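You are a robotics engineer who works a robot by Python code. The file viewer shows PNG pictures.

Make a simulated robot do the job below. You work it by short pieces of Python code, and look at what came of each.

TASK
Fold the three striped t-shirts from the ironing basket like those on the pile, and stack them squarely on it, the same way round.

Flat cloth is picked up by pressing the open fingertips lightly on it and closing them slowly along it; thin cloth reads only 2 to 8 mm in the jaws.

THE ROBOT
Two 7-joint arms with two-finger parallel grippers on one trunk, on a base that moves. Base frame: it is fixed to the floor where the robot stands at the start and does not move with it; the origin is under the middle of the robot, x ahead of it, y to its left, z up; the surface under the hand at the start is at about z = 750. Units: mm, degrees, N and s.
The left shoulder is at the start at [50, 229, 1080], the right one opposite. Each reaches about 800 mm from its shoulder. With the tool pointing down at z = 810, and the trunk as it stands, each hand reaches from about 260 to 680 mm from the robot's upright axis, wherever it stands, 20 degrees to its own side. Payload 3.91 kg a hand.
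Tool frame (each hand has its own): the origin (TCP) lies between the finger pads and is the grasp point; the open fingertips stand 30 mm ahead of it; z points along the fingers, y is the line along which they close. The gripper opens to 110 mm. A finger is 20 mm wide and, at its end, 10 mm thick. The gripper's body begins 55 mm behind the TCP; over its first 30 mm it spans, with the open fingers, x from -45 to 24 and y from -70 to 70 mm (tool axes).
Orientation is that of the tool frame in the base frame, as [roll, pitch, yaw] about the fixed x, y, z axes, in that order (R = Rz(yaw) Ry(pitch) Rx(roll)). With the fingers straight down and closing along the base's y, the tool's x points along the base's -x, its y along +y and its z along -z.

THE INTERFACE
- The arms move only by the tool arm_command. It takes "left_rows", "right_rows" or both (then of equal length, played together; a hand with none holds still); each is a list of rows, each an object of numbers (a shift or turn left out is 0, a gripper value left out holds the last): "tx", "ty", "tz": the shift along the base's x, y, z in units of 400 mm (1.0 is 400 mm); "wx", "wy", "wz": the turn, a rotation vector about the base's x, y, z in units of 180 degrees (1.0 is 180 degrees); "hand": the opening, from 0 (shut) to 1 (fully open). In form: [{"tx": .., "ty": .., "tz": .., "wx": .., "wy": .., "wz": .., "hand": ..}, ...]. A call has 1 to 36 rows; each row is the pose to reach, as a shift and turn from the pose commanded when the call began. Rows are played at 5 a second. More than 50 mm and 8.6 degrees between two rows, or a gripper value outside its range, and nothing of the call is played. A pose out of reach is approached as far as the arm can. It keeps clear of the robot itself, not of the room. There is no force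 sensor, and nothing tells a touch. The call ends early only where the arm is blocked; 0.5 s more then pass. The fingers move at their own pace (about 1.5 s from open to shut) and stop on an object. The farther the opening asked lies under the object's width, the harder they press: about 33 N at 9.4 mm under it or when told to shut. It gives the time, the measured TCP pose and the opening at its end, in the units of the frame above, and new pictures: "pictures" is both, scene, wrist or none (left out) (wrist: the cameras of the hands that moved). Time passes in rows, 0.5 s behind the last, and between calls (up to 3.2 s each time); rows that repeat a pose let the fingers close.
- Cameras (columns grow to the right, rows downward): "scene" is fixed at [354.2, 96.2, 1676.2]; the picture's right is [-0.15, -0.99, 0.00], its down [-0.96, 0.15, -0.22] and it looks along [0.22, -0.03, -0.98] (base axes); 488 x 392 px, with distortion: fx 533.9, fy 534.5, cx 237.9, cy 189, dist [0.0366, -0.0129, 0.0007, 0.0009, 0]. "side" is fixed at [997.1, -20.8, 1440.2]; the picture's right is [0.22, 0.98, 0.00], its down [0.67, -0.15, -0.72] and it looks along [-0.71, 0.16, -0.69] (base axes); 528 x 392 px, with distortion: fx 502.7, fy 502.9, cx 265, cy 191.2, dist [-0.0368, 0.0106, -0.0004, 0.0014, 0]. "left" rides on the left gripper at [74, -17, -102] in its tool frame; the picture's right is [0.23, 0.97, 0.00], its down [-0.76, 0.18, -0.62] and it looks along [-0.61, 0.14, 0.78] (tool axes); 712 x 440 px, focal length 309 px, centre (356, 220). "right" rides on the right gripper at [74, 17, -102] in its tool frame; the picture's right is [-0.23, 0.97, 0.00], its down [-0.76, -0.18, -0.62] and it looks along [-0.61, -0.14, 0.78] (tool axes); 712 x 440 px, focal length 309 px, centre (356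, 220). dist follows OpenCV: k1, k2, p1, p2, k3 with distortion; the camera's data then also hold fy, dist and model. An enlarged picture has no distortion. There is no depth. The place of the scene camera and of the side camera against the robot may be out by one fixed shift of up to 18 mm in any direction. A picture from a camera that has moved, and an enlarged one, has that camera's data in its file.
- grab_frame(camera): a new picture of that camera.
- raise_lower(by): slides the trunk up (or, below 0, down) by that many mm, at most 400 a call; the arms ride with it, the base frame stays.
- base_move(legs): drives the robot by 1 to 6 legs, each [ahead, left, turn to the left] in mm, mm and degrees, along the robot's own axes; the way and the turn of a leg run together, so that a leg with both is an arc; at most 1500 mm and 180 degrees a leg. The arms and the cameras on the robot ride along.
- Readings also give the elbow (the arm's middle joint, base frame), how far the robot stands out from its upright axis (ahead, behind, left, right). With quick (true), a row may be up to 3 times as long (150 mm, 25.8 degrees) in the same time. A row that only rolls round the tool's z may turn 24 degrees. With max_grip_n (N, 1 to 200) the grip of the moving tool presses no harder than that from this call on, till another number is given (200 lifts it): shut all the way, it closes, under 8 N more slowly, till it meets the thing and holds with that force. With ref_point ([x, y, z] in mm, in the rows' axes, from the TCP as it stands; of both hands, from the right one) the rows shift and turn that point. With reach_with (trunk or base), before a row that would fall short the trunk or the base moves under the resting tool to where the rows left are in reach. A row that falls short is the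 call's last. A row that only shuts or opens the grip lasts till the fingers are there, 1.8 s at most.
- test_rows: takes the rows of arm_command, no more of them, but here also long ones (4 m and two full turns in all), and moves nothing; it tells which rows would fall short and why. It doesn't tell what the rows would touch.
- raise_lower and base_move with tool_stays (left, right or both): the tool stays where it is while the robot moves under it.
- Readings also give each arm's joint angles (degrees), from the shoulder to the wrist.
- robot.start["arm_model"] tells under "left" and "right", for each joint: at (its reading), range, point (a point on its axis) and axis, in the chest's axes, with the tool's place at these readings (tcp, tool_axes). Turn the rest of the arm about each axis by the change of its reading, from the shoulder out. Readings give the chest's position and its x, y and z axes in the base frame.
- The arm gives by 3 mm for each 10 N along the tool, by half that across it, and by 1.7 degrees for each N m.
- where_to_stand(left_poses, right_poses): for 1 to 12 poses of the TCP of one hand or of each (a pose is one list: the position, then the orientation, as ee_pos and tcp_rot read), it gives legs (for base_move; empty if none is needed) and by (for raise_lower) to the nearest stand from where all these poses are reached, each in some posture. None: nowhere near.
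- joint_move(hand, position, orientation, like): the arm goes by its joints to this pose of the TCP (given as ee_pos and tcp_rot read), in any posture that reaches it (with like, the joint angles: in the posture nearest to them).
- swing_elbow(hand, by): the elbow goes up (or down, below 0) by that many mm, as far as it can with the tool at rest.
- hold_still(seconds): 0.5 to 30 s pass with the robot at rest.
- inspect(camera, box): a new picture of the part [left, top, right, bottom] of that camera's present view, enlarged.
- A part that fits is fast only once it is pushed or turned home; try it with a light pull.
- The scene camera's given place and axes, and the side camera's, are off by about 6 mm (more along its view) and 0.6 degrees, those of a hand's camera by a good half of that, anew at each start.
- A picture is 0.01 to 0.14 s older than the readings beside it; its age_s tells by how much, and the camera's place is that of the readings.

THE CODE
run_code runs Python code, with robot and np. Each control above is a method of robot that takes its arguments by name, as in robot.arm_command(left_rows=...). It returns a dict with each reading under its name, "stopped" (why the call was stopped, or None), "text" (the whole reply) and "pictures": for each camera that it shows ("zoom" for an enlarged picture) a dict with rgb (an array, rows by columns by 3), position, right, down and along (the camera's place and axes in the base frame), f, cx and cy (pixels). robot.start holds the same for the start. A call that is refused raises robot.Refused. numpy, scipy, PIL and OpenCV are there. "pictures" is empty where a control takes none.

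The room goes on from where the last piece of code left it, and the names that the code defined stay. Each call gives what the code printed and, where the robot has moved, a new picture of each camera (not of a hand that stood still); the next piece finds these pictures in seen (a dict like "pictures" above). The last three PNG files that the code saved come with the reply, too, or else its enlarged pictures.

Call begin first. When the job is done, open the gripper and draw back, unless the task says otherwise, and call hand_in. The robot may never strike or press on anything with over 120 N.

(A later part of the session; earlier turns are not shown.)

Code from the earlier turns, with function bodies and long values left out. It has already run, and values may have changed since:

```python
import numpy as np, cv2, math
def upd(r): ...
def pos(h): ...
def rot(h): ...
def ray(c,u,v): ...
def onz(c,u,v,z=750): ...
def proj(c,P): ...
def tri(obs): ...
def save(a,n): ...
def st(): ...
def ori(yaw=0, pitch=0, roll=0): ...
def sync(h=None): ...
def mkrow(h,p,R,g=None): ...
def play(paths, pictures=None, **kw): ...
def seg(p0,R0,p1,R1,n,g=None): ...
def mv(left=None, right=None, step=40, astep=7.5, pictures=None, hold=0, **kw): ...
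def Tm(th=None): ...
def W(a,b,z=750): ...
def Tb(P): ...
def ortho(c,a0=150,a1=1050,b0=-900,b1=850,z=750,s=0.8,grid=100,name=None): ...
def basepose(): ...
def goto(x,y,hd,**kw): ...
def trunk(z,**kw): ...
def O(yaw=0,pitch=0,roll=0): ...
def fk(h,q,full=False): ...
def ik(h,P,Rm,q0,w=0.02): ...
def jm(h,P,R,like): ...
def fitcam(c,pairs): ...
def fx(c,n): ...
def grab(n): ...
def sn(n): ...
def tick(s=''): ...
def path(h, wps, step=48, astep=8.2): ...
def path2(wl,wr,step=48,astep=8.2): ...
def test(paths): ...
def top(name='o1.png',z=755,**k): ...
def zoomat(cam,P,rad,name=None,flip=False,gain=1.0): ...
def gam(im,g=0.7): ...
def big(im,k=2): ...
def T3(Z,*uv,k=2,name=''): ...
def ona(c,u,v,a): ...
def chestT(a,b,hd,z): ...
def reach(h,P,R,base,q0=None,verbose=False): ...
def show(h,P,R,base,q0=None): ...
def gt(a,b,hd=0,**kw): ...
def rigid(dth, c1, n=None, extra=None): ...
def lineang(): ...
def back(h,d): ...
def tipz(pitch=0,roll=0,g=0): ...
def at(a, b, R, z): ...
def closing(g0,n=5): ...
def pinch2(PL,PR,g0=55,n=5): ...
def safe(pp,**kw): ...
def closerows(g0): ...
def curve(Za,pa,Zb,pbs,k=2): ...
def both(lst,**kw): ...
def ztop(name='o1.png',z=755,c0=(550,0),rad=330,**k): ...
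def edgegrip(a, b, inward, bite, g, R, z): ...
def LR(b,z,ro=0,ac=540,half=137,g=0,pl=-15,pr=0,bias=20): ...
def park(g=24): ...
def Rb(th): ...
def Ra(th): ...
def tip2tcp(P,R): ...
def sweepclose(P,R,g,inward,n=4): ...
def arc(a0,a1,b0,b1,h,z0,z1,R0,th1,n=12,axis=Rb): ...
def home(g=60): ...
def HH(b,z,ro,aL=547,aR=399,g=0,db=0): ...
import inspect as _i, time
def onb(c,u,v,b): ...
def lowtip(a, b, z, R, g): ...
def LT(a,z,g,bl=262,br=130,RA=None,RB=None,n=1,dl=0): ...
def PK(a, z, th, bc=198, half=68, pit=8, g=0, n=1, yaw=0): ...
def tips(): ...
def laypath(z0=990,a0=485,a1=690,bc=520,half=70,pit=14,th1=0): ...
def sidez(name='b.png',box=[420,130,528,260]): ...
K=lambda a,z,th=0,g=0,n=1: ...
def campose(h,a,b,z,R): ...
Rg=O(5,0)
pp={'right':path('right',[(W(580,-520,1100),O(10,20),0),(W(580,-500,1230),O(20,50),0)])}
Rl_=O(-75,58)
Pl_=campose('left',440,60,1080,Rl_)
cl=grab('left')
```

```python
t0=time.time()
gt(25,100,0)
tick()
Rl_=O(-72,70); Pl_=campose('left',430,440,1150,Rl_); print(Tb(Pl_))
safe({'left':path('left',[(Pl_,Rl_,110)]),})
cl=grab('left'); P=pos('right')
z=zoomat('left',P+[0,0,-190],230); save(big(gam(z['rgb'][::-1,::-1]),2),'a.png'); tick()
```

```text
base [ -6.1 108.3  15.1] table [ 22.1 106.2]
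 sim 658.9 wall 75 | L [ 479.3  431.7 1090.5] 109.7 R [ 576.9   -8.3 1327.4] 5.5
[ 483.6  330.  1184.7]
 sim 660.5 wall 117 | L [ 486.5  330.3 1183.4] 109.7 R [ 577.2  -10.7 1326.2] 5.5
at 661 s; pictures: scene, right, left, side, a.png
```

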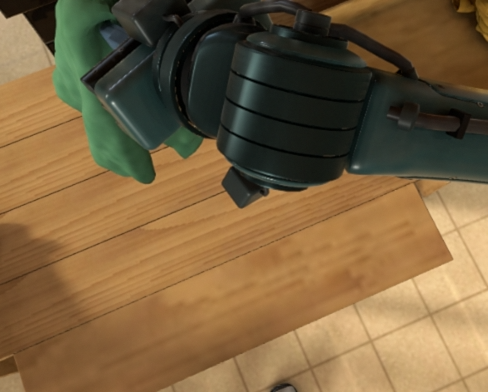

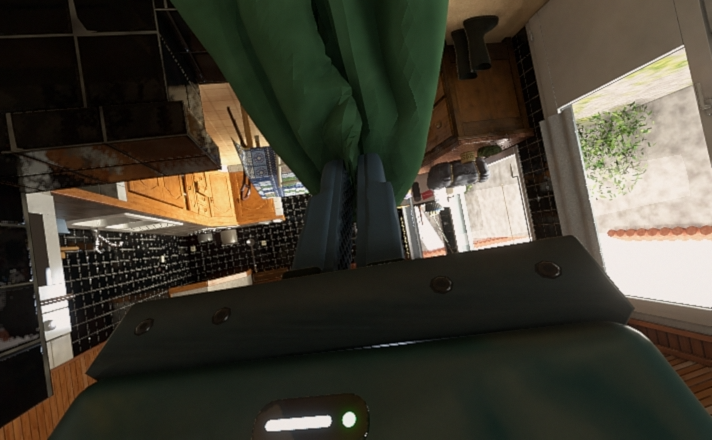

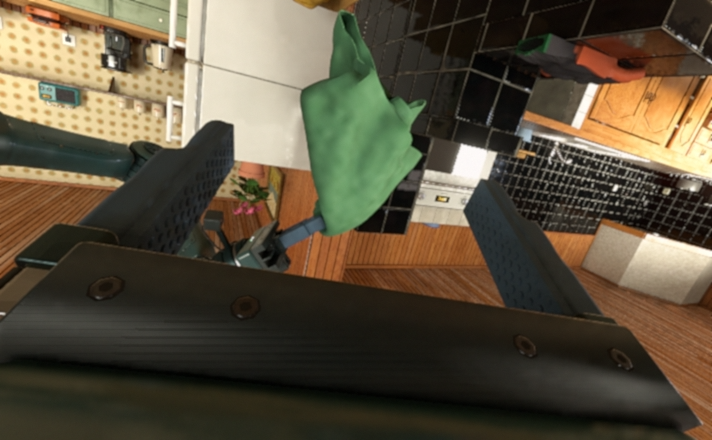

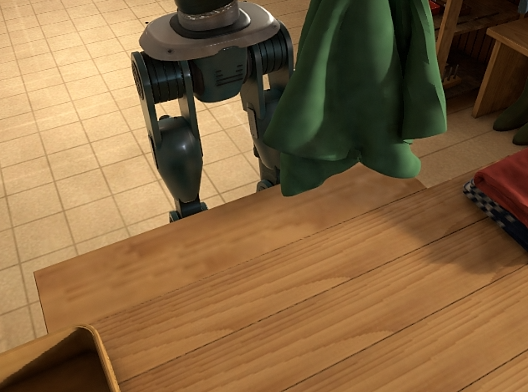

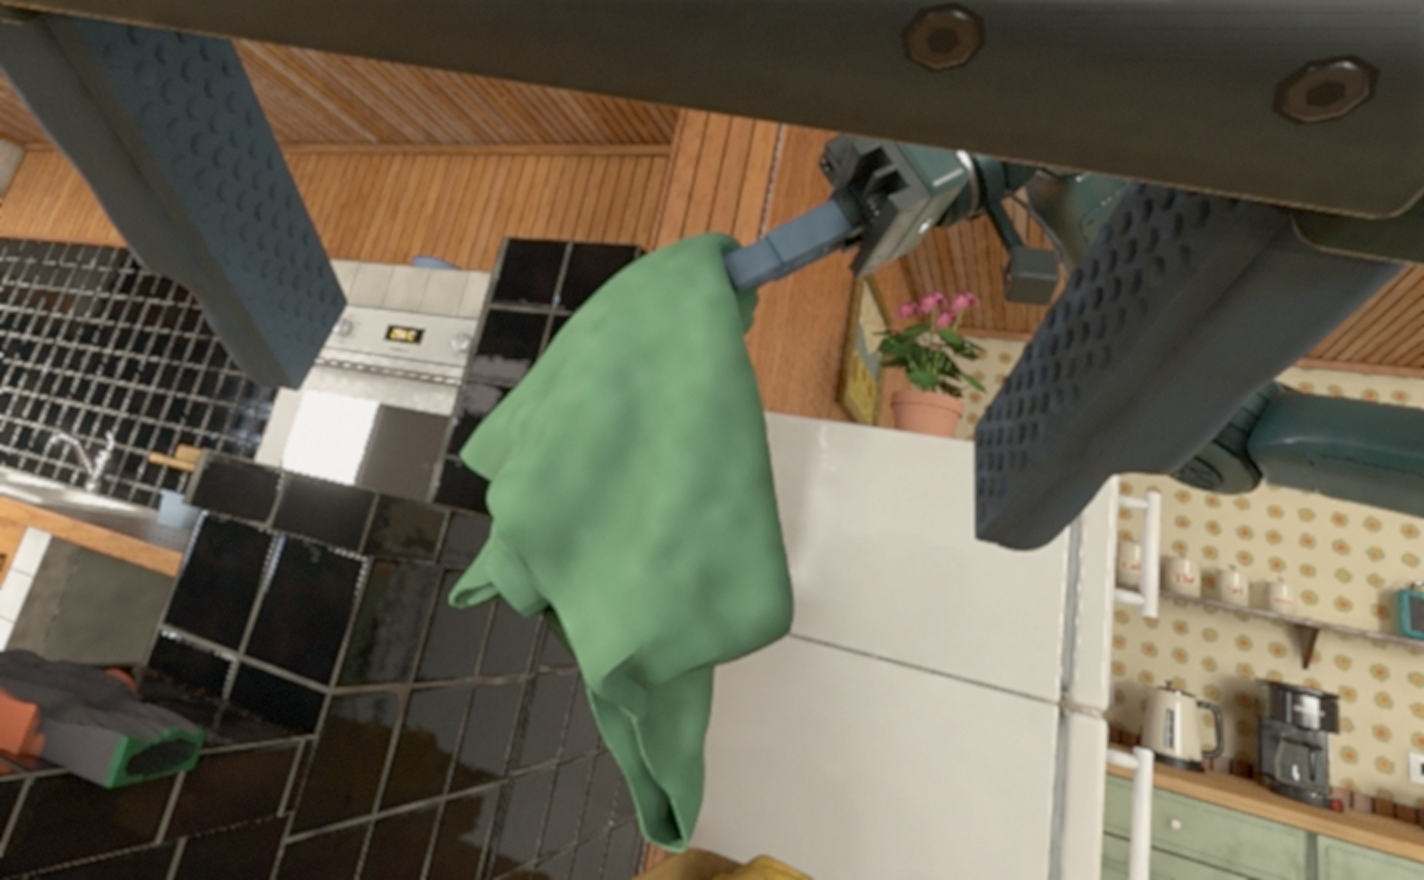

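```python
t0=time.time()
z1=zoomat('left',P+[0,0,-280],110); save(big(gam(z1['rgb'][::-1,::-1]),2),'a.png')
z2=robot.inspect(camera='side',box=[230,0,480,210])['pictures']['zoom']; save(big(gam(z2['rgb']),2),'b.png')
print(Tb(P))
```

```text
[ 577.2  -10.7 1326.2]
at 661 s; pictures: a.png, b.png
```

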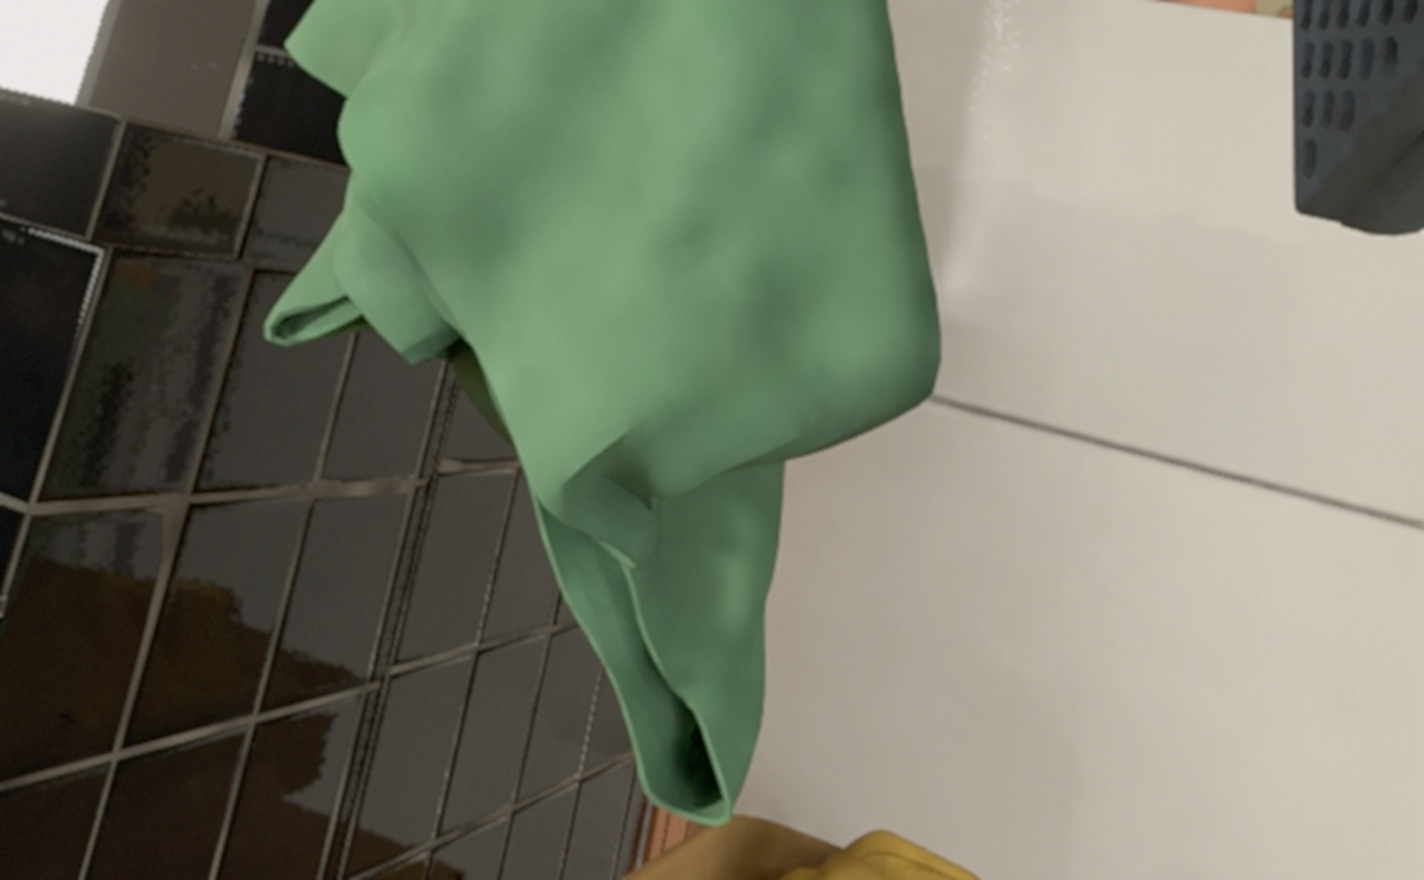

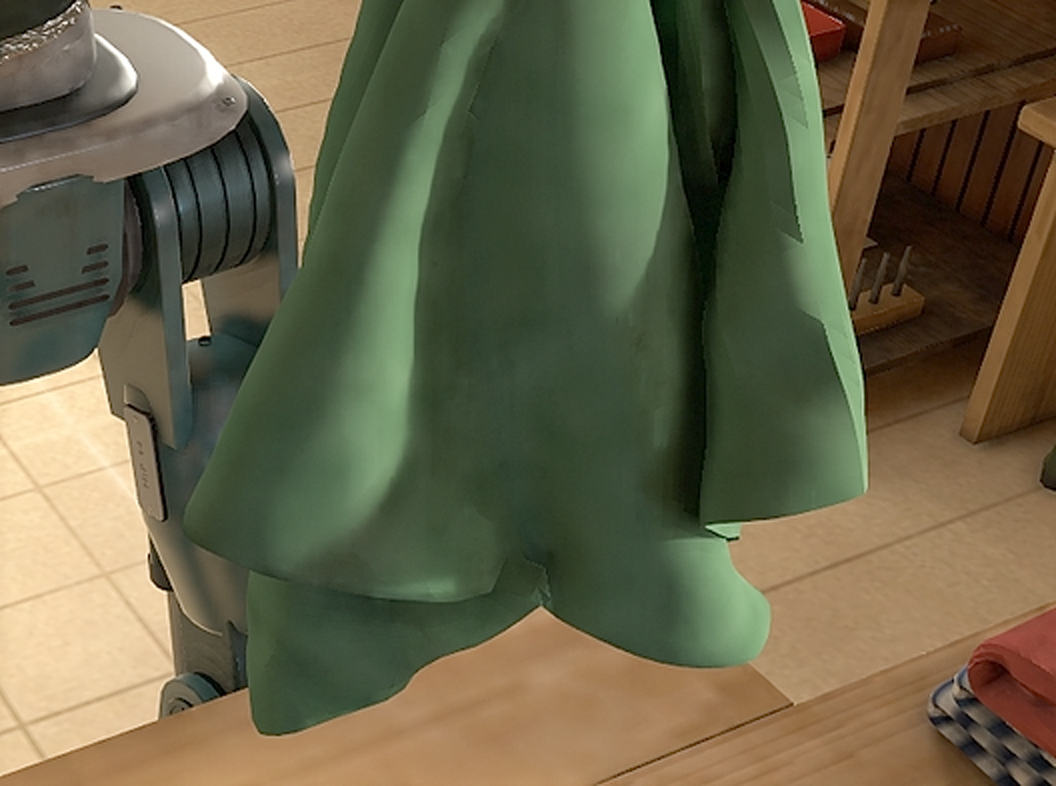

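```python
t0=time.time()
pp=both([((W(400,520,1200),O(-45,10),60),(W(570,110,1270),O(30,40),0))])
safe(pp)
trunk(1170)
pp={'right':path('right',[(W(565,130,1090),O(25,20),0),(W(565,70,1010),O(15,10),0),(W(565,-30,920),O(5,0),0),(W(565,-120,840),O(0,0),0),(W(565,-170,805),O(0,0),0),(W(565,-172,806),O(0,0),14),(W(565,-172,812),O(0,0),28),(W(565,-172,825),O(0,0),42),(W(540,-200,900),O(0,0),60),(W(400,-280,1020),O(15,0),60)])}
safe(pp)
top(); tick()
```

```text
sim 671.1 wall 157 | L [ 401.8  519.2 1092.9] 60.3 R [ 401.7 -282.2 1019.8] 60.3
at 671 s; pictures: scene, right, left, side, o1.png
```

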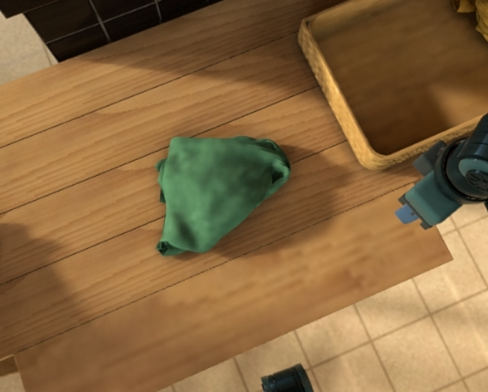

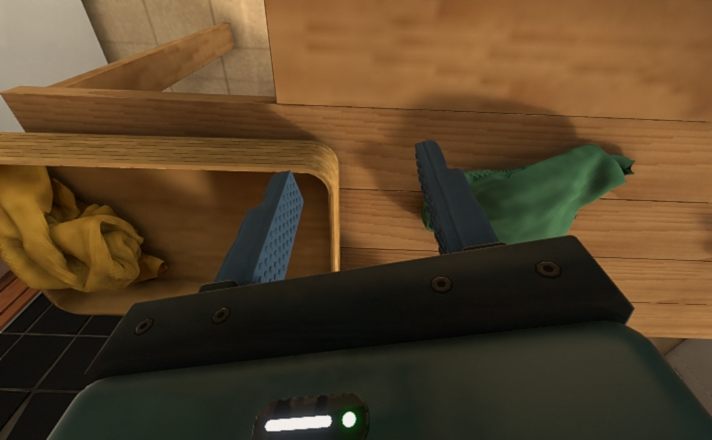

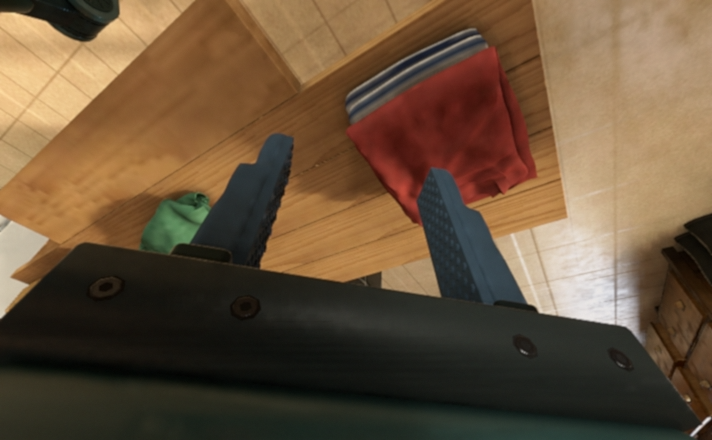

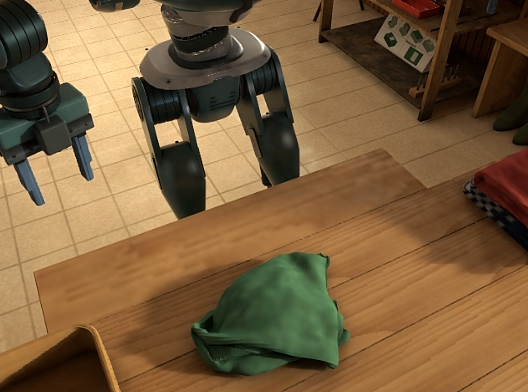

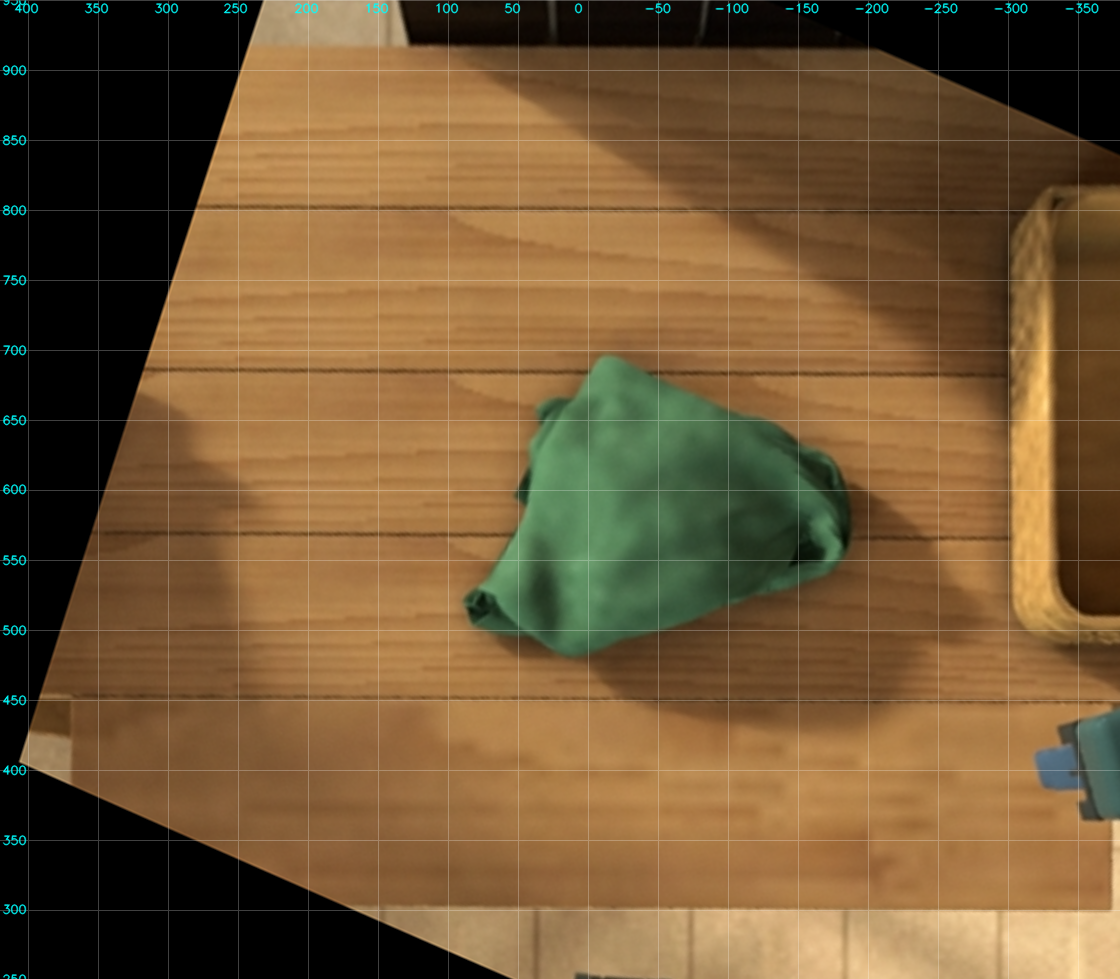

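```python
t0=time.time()
Rl_=O(-80,15); Pl_=campose('left',530,290,960,Rl_); print(Tb(Pl_))
safe({'left':path('left',[(W(470,330,1000),O(-65,10),110),(Pl_,Rl_,110)])})
zl=zoomat('left',W(580,30,780),110); zs=zoomat('side',W(580,0,780),130); zc=zoomat('scene',W(580,0,780),130)
Z=[zl,zs,zc]
save(big(gam(zl['rgb']),2),'a.png'); save(big(gam(zs['rgb']),2),'b.png'); save(big(gam(zc['rgb']),2),'c.png'); tick()
```

```text
[563.7 196.6 880.6]
 sim 673.6 wall 15 | L [564.9 195.3 879.2] 109.3 R [ 402.  -281.9 1019.9] 60.3
at 674 s; pictures: scene, left, side, a.png, b.png, c.png
```

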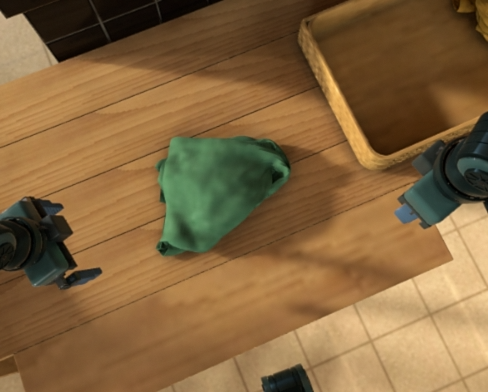

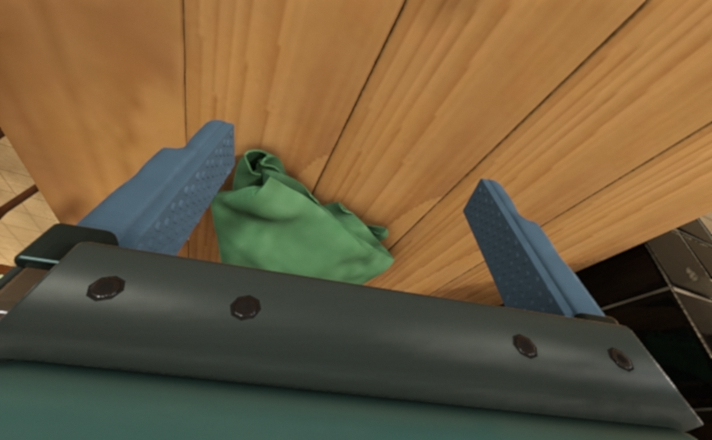

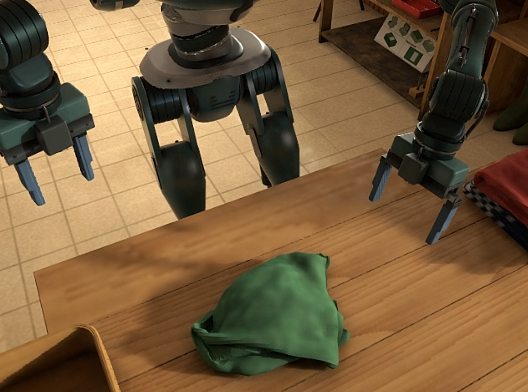

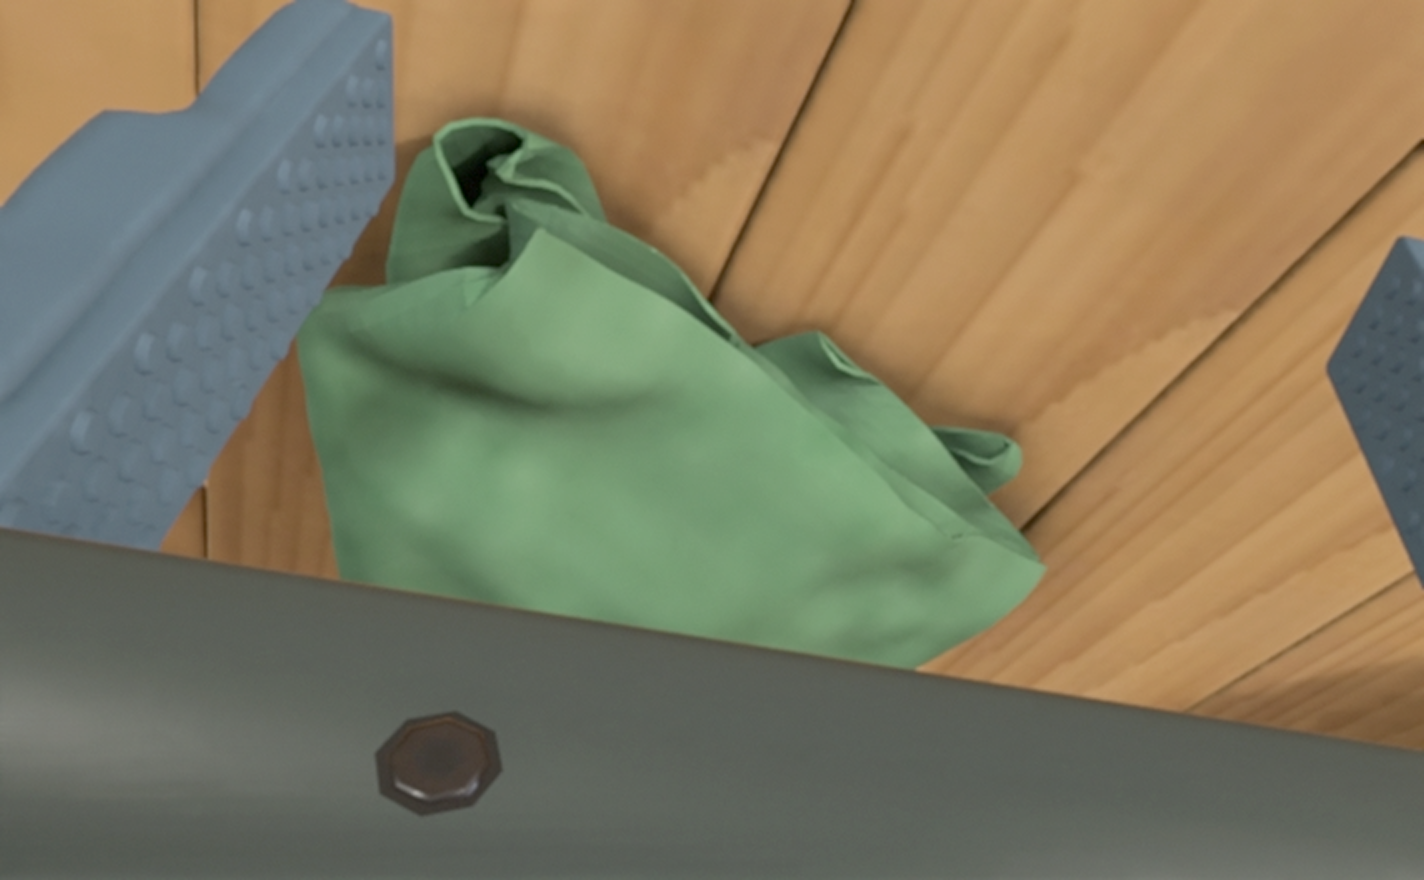

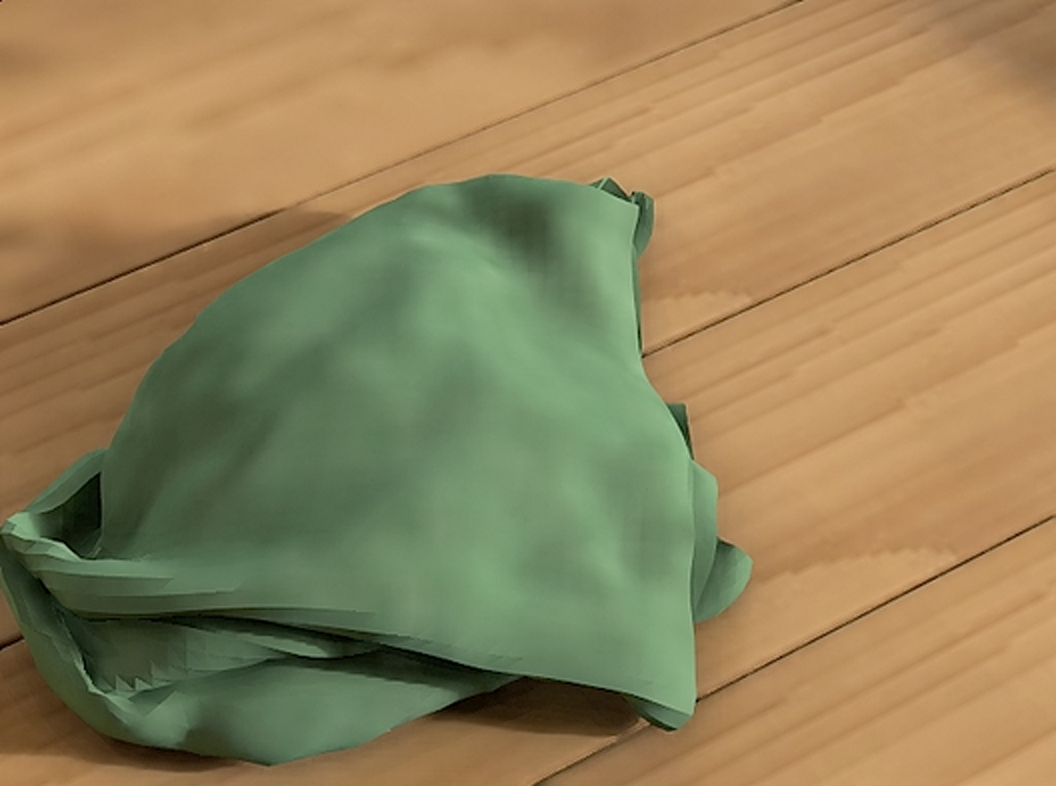

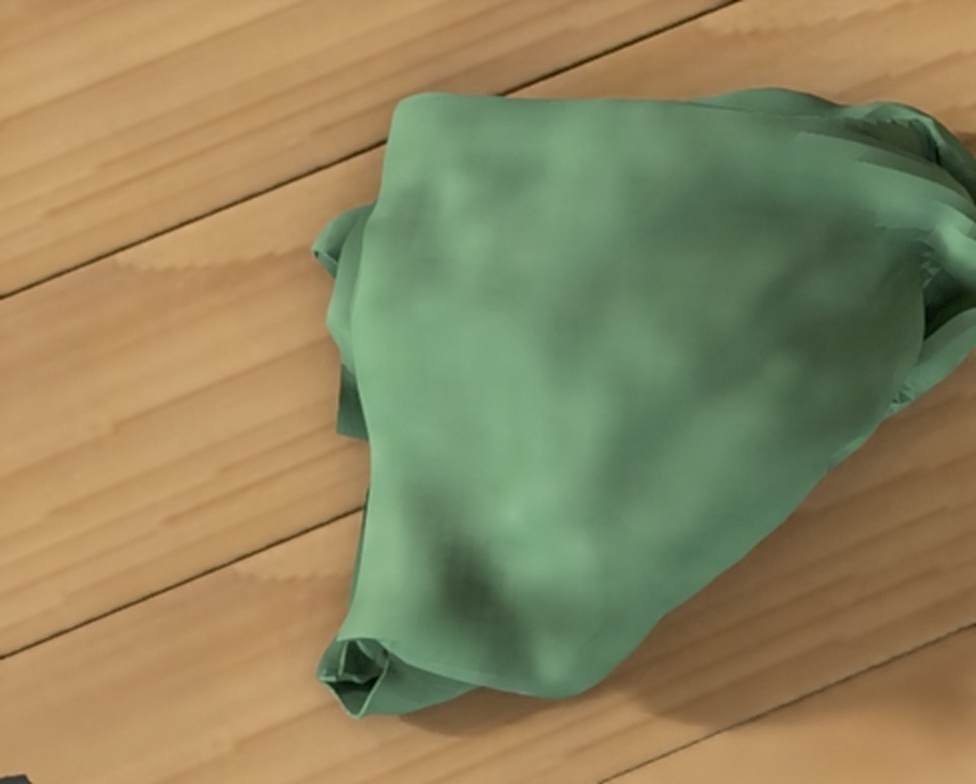

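```python
T3(Z,(1043,568),(690,712),(398,102),name='far corner')
T3(Z,(540,230),(636,205),(338,640),name='near pt')
T3(Z,(440,135),(610,178),(358,716),name='tube near')
T3(Z,(1015,445),(750,560),(315,250),name='small tube')
T3(Z,(820,333),(686,405),(338,433),name='mid pt')
T3(Z,None,(520,675),(640,100),name='side seam?')
```

```text
far corner [693.7  -9.8 763.8] [1.6 0.3 1.8]
near pt [525.7  77.8 772.9] [0.5 0.8 1. ]
tube near [501.6  82.6 760. ] [0.5 1.2 1.3]
small tube [657.9  37.5 759.4] [2.7 0.8 2.9]
mid pt [595.9  53.8 755.5] [1.5 1.3 2.5]
side seam? [660.8 -70.9 784.4] [16.3 16.3]
at 674 s; pictures: none, as the robot has not moved
```

```python
t0=time.time()
Rg=O(-22,18); zt=tipz(18)+1.5
Pg=edgegrip(683,-3,-112,24,40,Rg,zt); print(Tb(Pg))
pp=both([((W(420,450,1020),O(-45,0),60),(W(600,-120,930),O(-5,10),40)),((W(420,450,1020),O(-45,0),60),(Pg+[0,0,50],Rg,40))])
safe(pp)
pp={'right':path('right',[(Pg+[0,0,15],Rg,40),(Pg,Rg,40)]+sweepclose(Pg,Rg,40,-112)+[(W(650,-20,860),Rg,0),(W(620,-20,960),O(-10,20),0)])}
safe(pp); tick()
```

```text
[672.9  -3.2 783.1]
 sim 679.4 wall 43 | L [ 420.3  454.7 1020.4] 59.4 R [619.1 -20.9 959.8] 3.7
at 680 s; pictures: scene, right, left, side
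```

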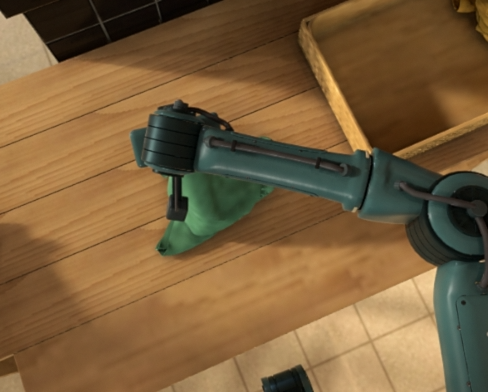

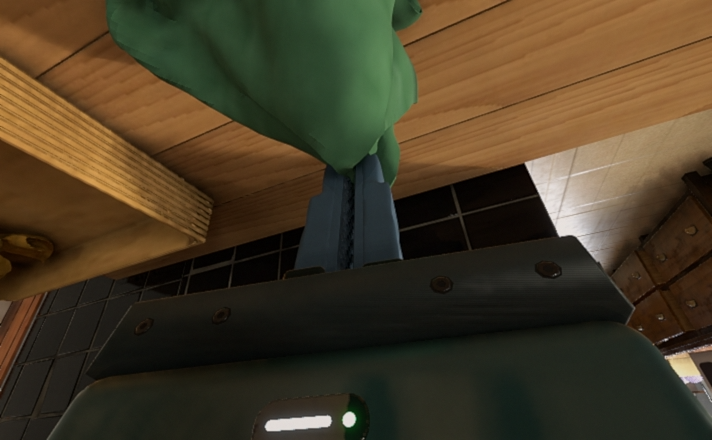

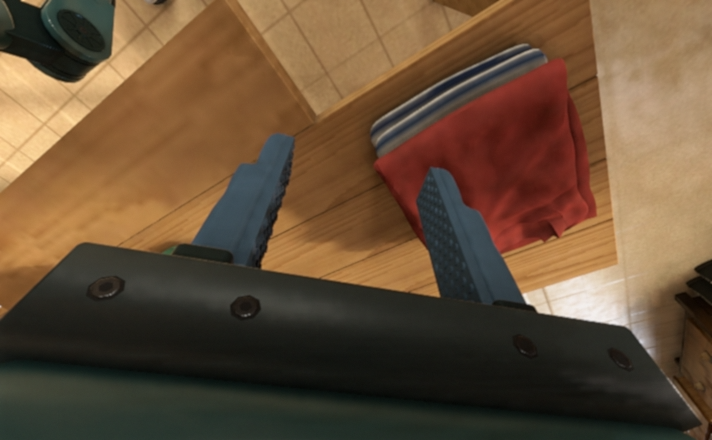

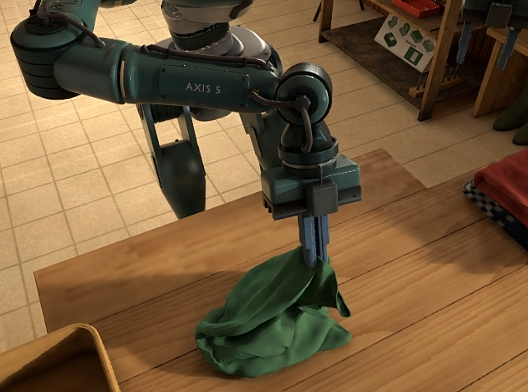

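```python
t0=time.time()
pp=both([((W(420,470,1040),O(-55,30),110),(W(560,-20,1130),O(5,35),0)),((W(440,400,1080),O(-72,62),110),(W(530,-20,1290),O(25,58),0))])
safe(pp)
trunk(1275)
P=pos('right')
cl=grab('left'); save(big(gam(cl['rgb'][::-1,::-1]),2),'a.png'); tick()
```

```text
sim 684.3 wall 78 | L [ 441.4  399.  1180.1] 109.7 R [ 530.2  -18.  1387.7] 3.8
at 685 s; pictures: scene, right, left, side, a.png
```

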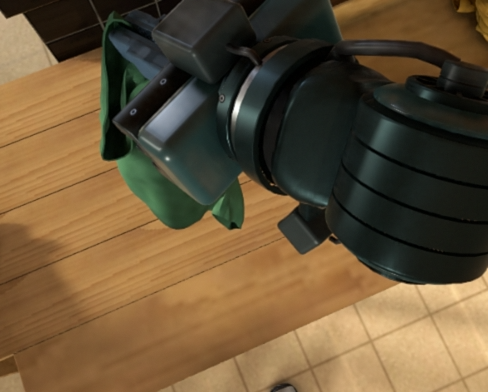

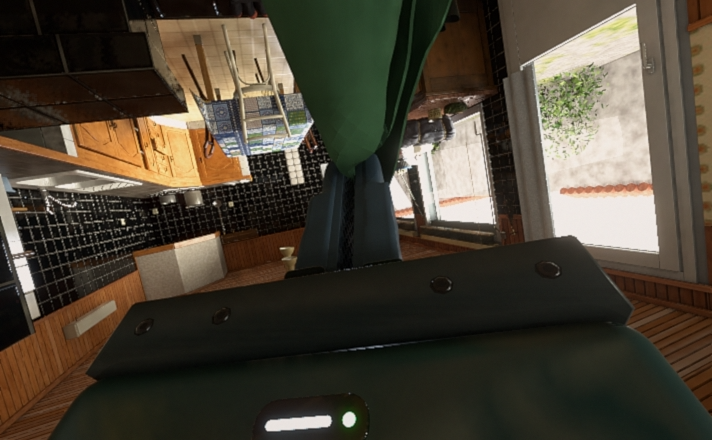

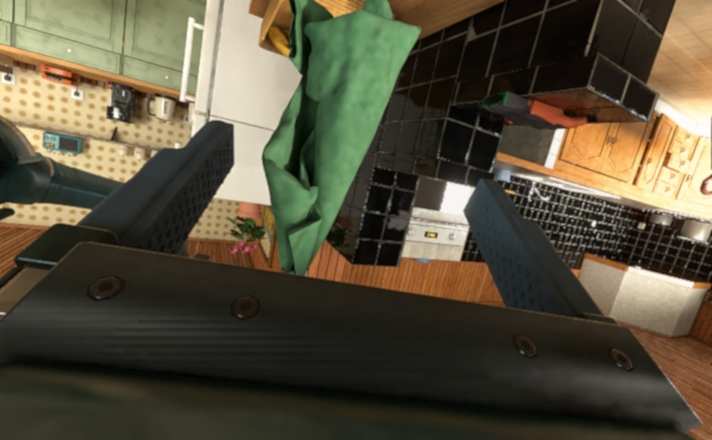

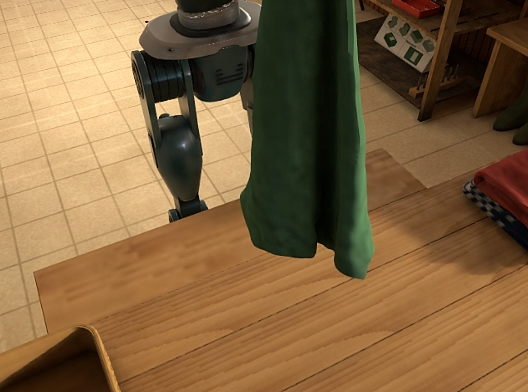

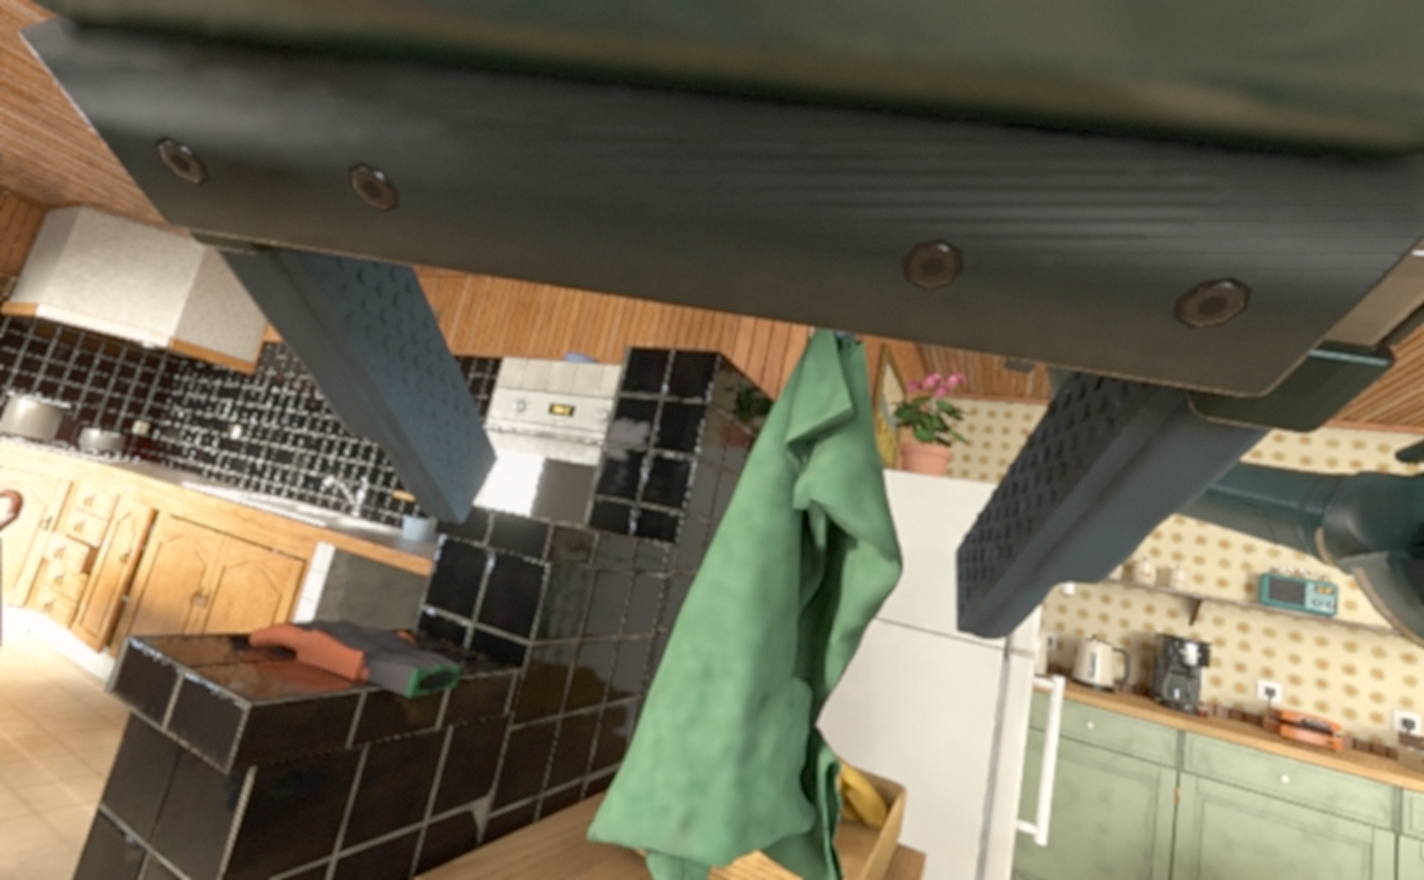

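```python
t0=time.time()
Rl_=O(-75,75); Pl_=campose('left',450,400,1180,Rl_); print(Tb(Pl_))
safe({'left':path('left',[(Pl_,Rl_,110)])})
z1=zoomat('left',P+[0,0,-150],170); save(big(gam(z1['rgb'][::-1,::-1]),2),'a.png')
Rl_=O(-75,50); Pl_=campose('left',450,400,1100,Rl_); print(Tb(Pl_))
safe({'left':path('left',[(Pl_,Rl_,110)])})
z2=zoomat('left',P+[0,0,-430],190); save(big(gam(z2['rgb'][::-1,::-1]),2),'b.png')
z3=robot.inspect(camera='side',box=[120,0,500,290])['pictures']['zoom']; save(big(gam(z3['rgb']),2),'c.png'); tick()
```

```text
[ 496.9  290.7 1225.1]
[ 499.   283.  1091.1]
 sim 691.5 wall 99 | L [ 499.1  286.8 1092.2] 109.7 R [ 528.9  -16.8 1389.8] 3.8
at 692 s; pictures: scene, left, side, a.png, b.png, c.png
```

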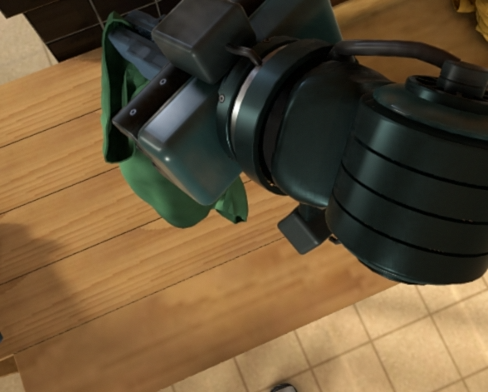

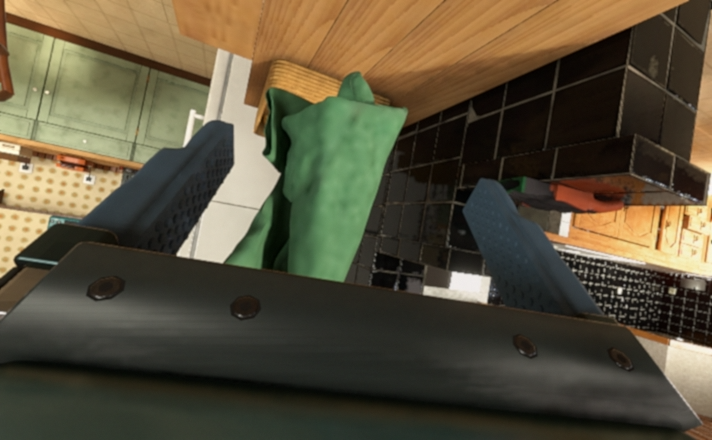

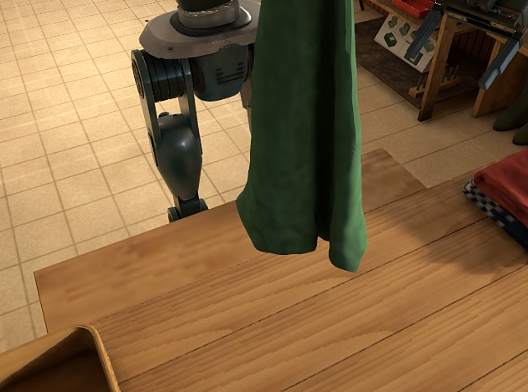

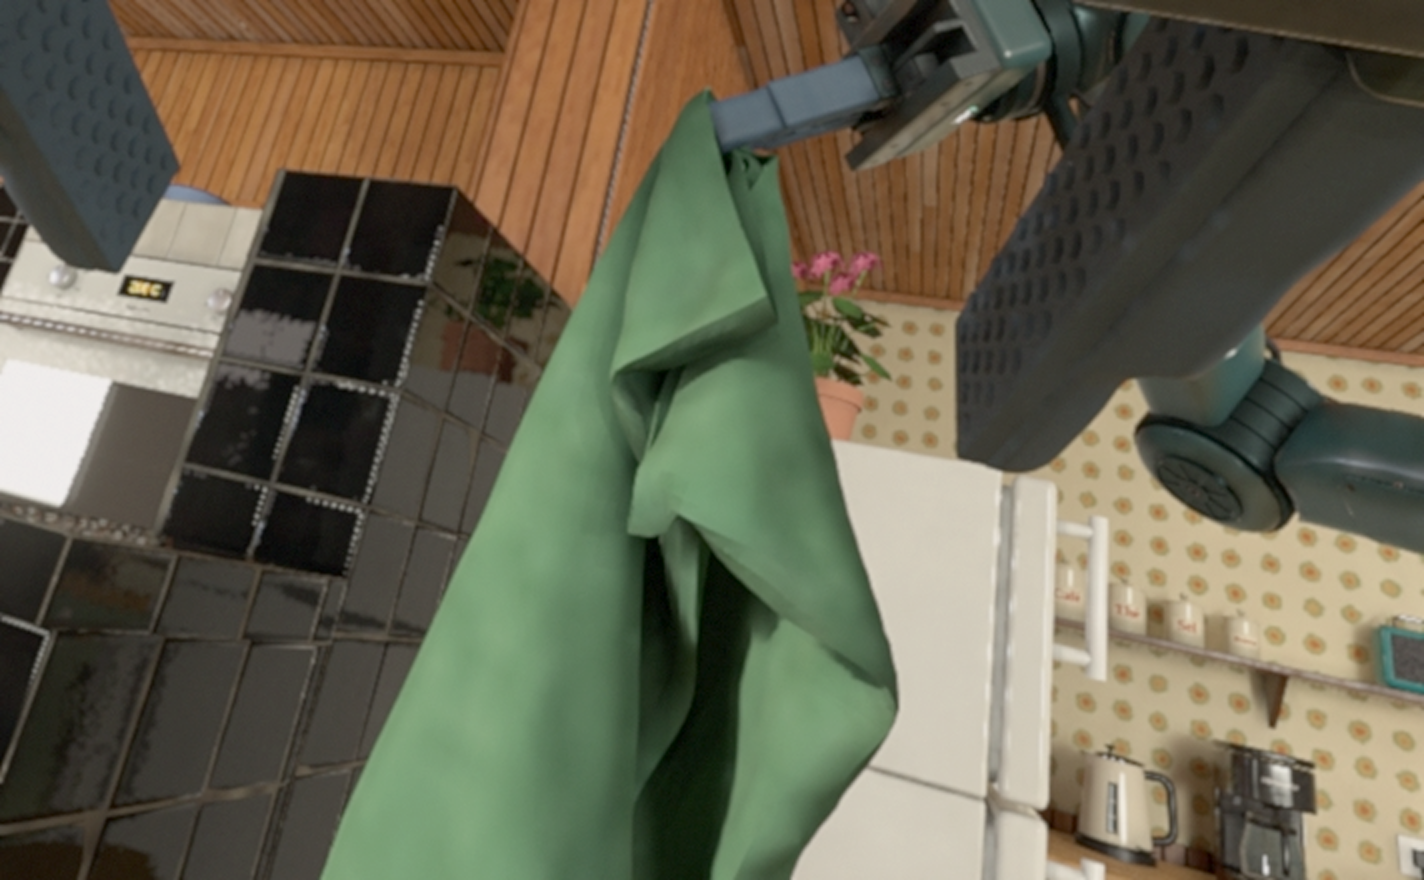

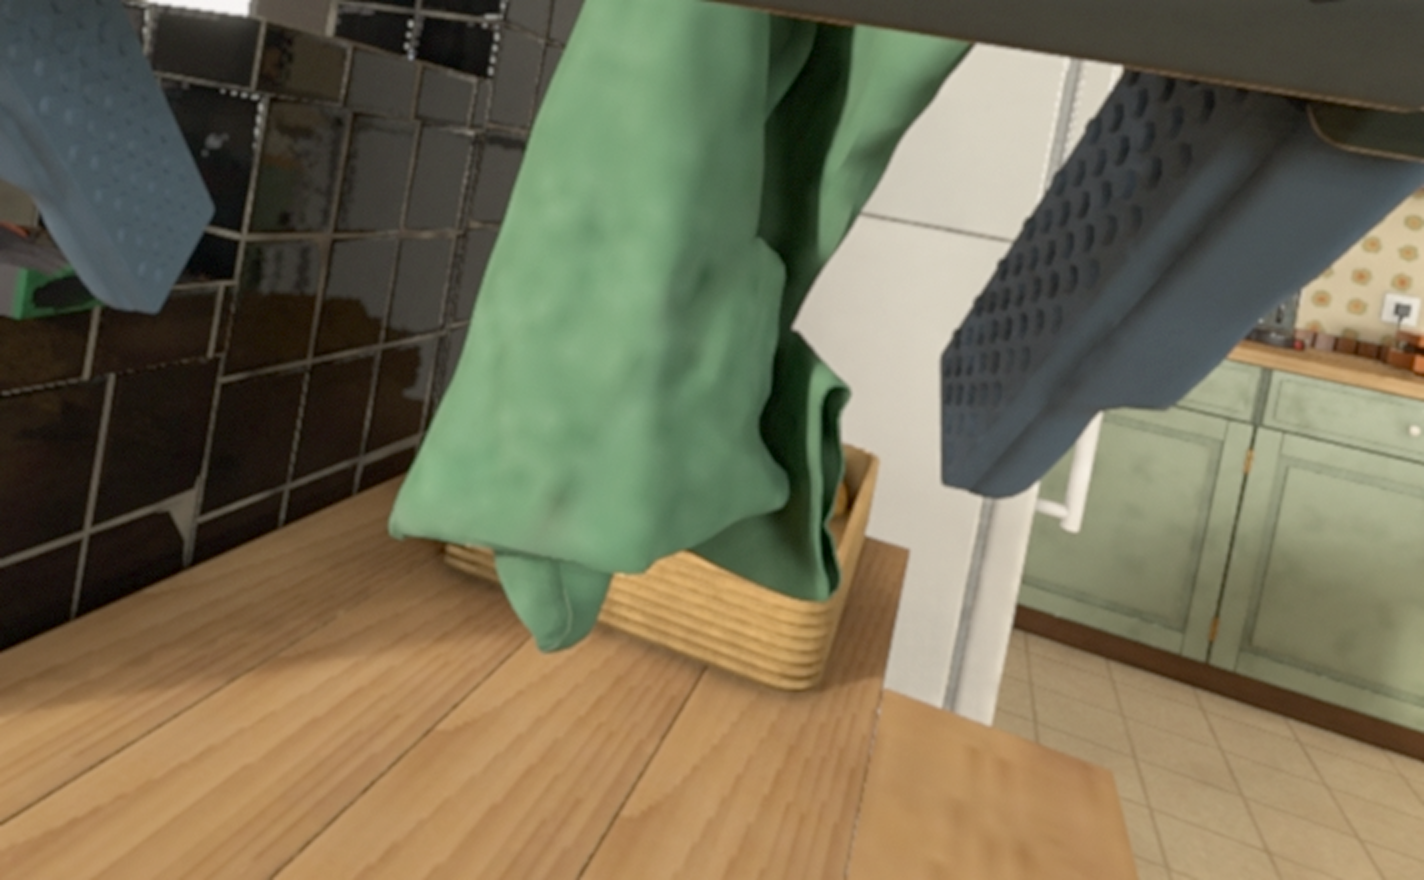

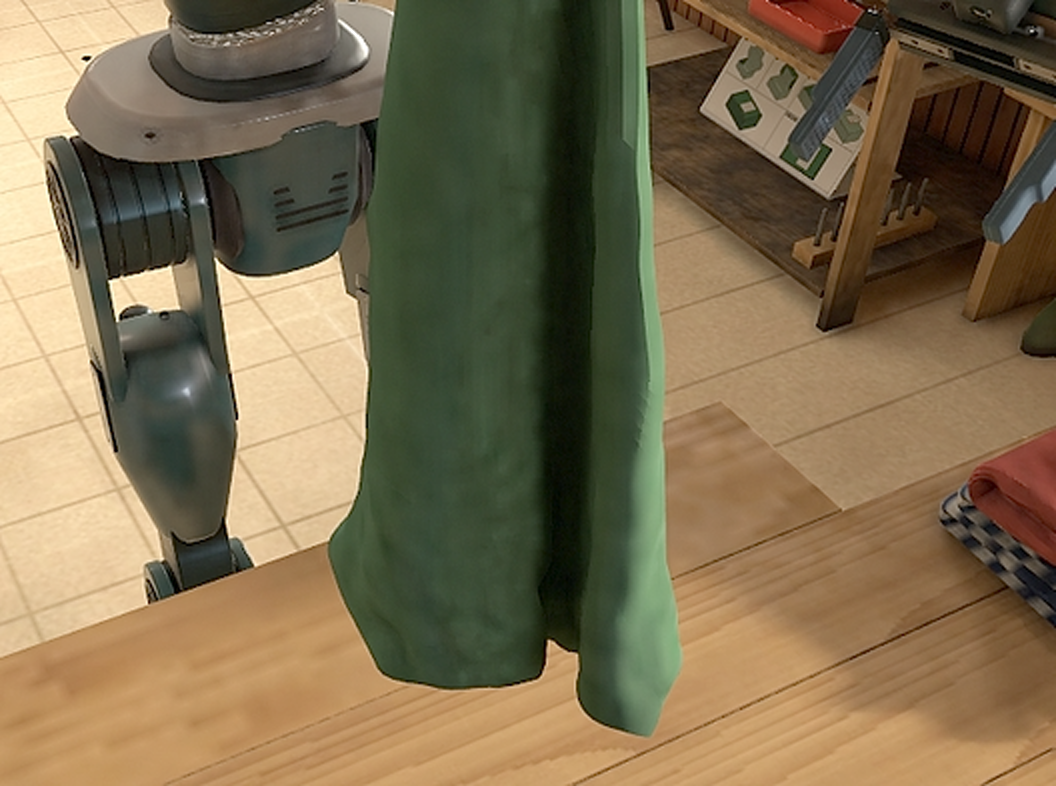

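```python
t0=time.time()
def fl(u,v): return (1423-u,879-v)
def onplane(c,u,v,P,k=2):
    o,d=ray(c,u/k,v/k); n=np.array(P)-o; n[2]=0; n/=np.linalg.norm(n); t=np.dot(np.array(P)-o,n)/np.dot(d,n); return Tb(o+t*d)
Pt=P+rot('right').apply([0,0,25])
print(Tb(Pt))
for uv in [(765,295),(615,375),(630,535),(680,520),(895,700)]: print(uv,onplane(z1,*fl(*uv),Pt))
for uv in [(392,530),(550,650),(630,572),(788,495),(770,245),(795,330),(848,395),(825,597)]: print(uv,onplane(z2,*fl(*uv),Pt))
Rr=O(75,58); 
Rl_=O(-75,68); Pl_=campose('left',430,470,1150,Rl_)
pp=both([((Pl_,Rl_,110),(tip2tcp(Pt+rot('right').apply([0,0,5]),Rr),Rr,0,8))])
test(pp)
```

```text
[ 549.5   -9.2 1374.4]
(765, 295) [ 518.2  -16.7 1309.2]
(615, 375) [ 570.3   -4.2 1265.1]
(630, 535) [ 554.    -8.1 1207.6]
(680, 520) [ 537.1  -12.2 1216.8]
(895, 700) [ 457.   -31.5 1174.4]
(392, 530) [662.   17.7 916.8]
(550, 650) [584.4  -0.9 881.6]
(630, 572) [556.9  -7.5 923.9]
(788, 495) [499.2 -21.2 972. ]
(770, 245) [ 524.1  -15.3 1074.7]
(795, 330) [ 508.2  -19.1 1041.3]
(848, 395) [ 483.1  -25.1 1018.8]
(825, 597) [477.5 -26.4 933.2]
every row is in reach
at 692 s; pictures: scene, side
```

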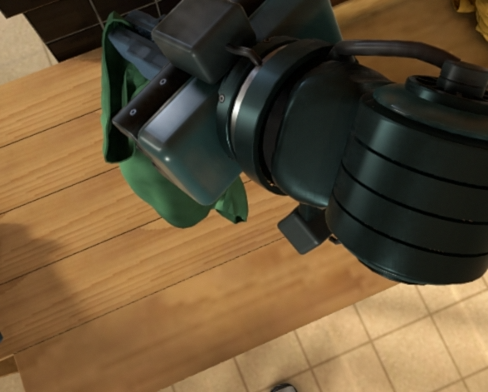

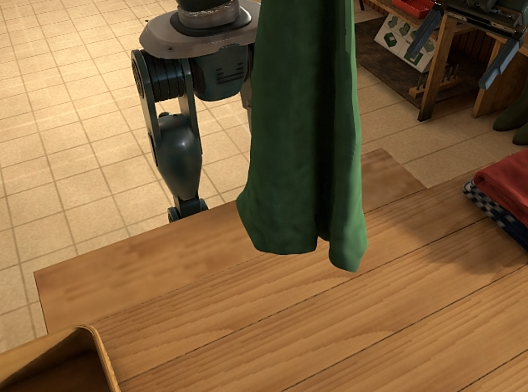

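```python
t0=time.time()
Pt=pos('right')+rot('right').apply([0,0,30])
Rr=O(-20,52)
Rl_=O(-62,72); Pl_=campose('left',370,380,1190,Rl_)
pp=both([((Pl_,Rl_,110),(tip2tcp(Pt+W(25,0,0),Rr),Rr,0,8))])
safe(pp)
robot.hold_still(seconds=0.8)
P=pos('right')+rot('right').apply([0,0,30])
z1=zoomat('left',P+[0,0,-190],210); save(big(gam(z1['rgb'][::-1,::-1]),2),'a.png'); tick()
```

```text
sim 693.8 wall 62 | L [ 441.2  283.8 1230.8] 109.7 R [ 552.     2.3 1393.6] 3.3
at 696 s; pictures: scene, right, left, side, a.png
```

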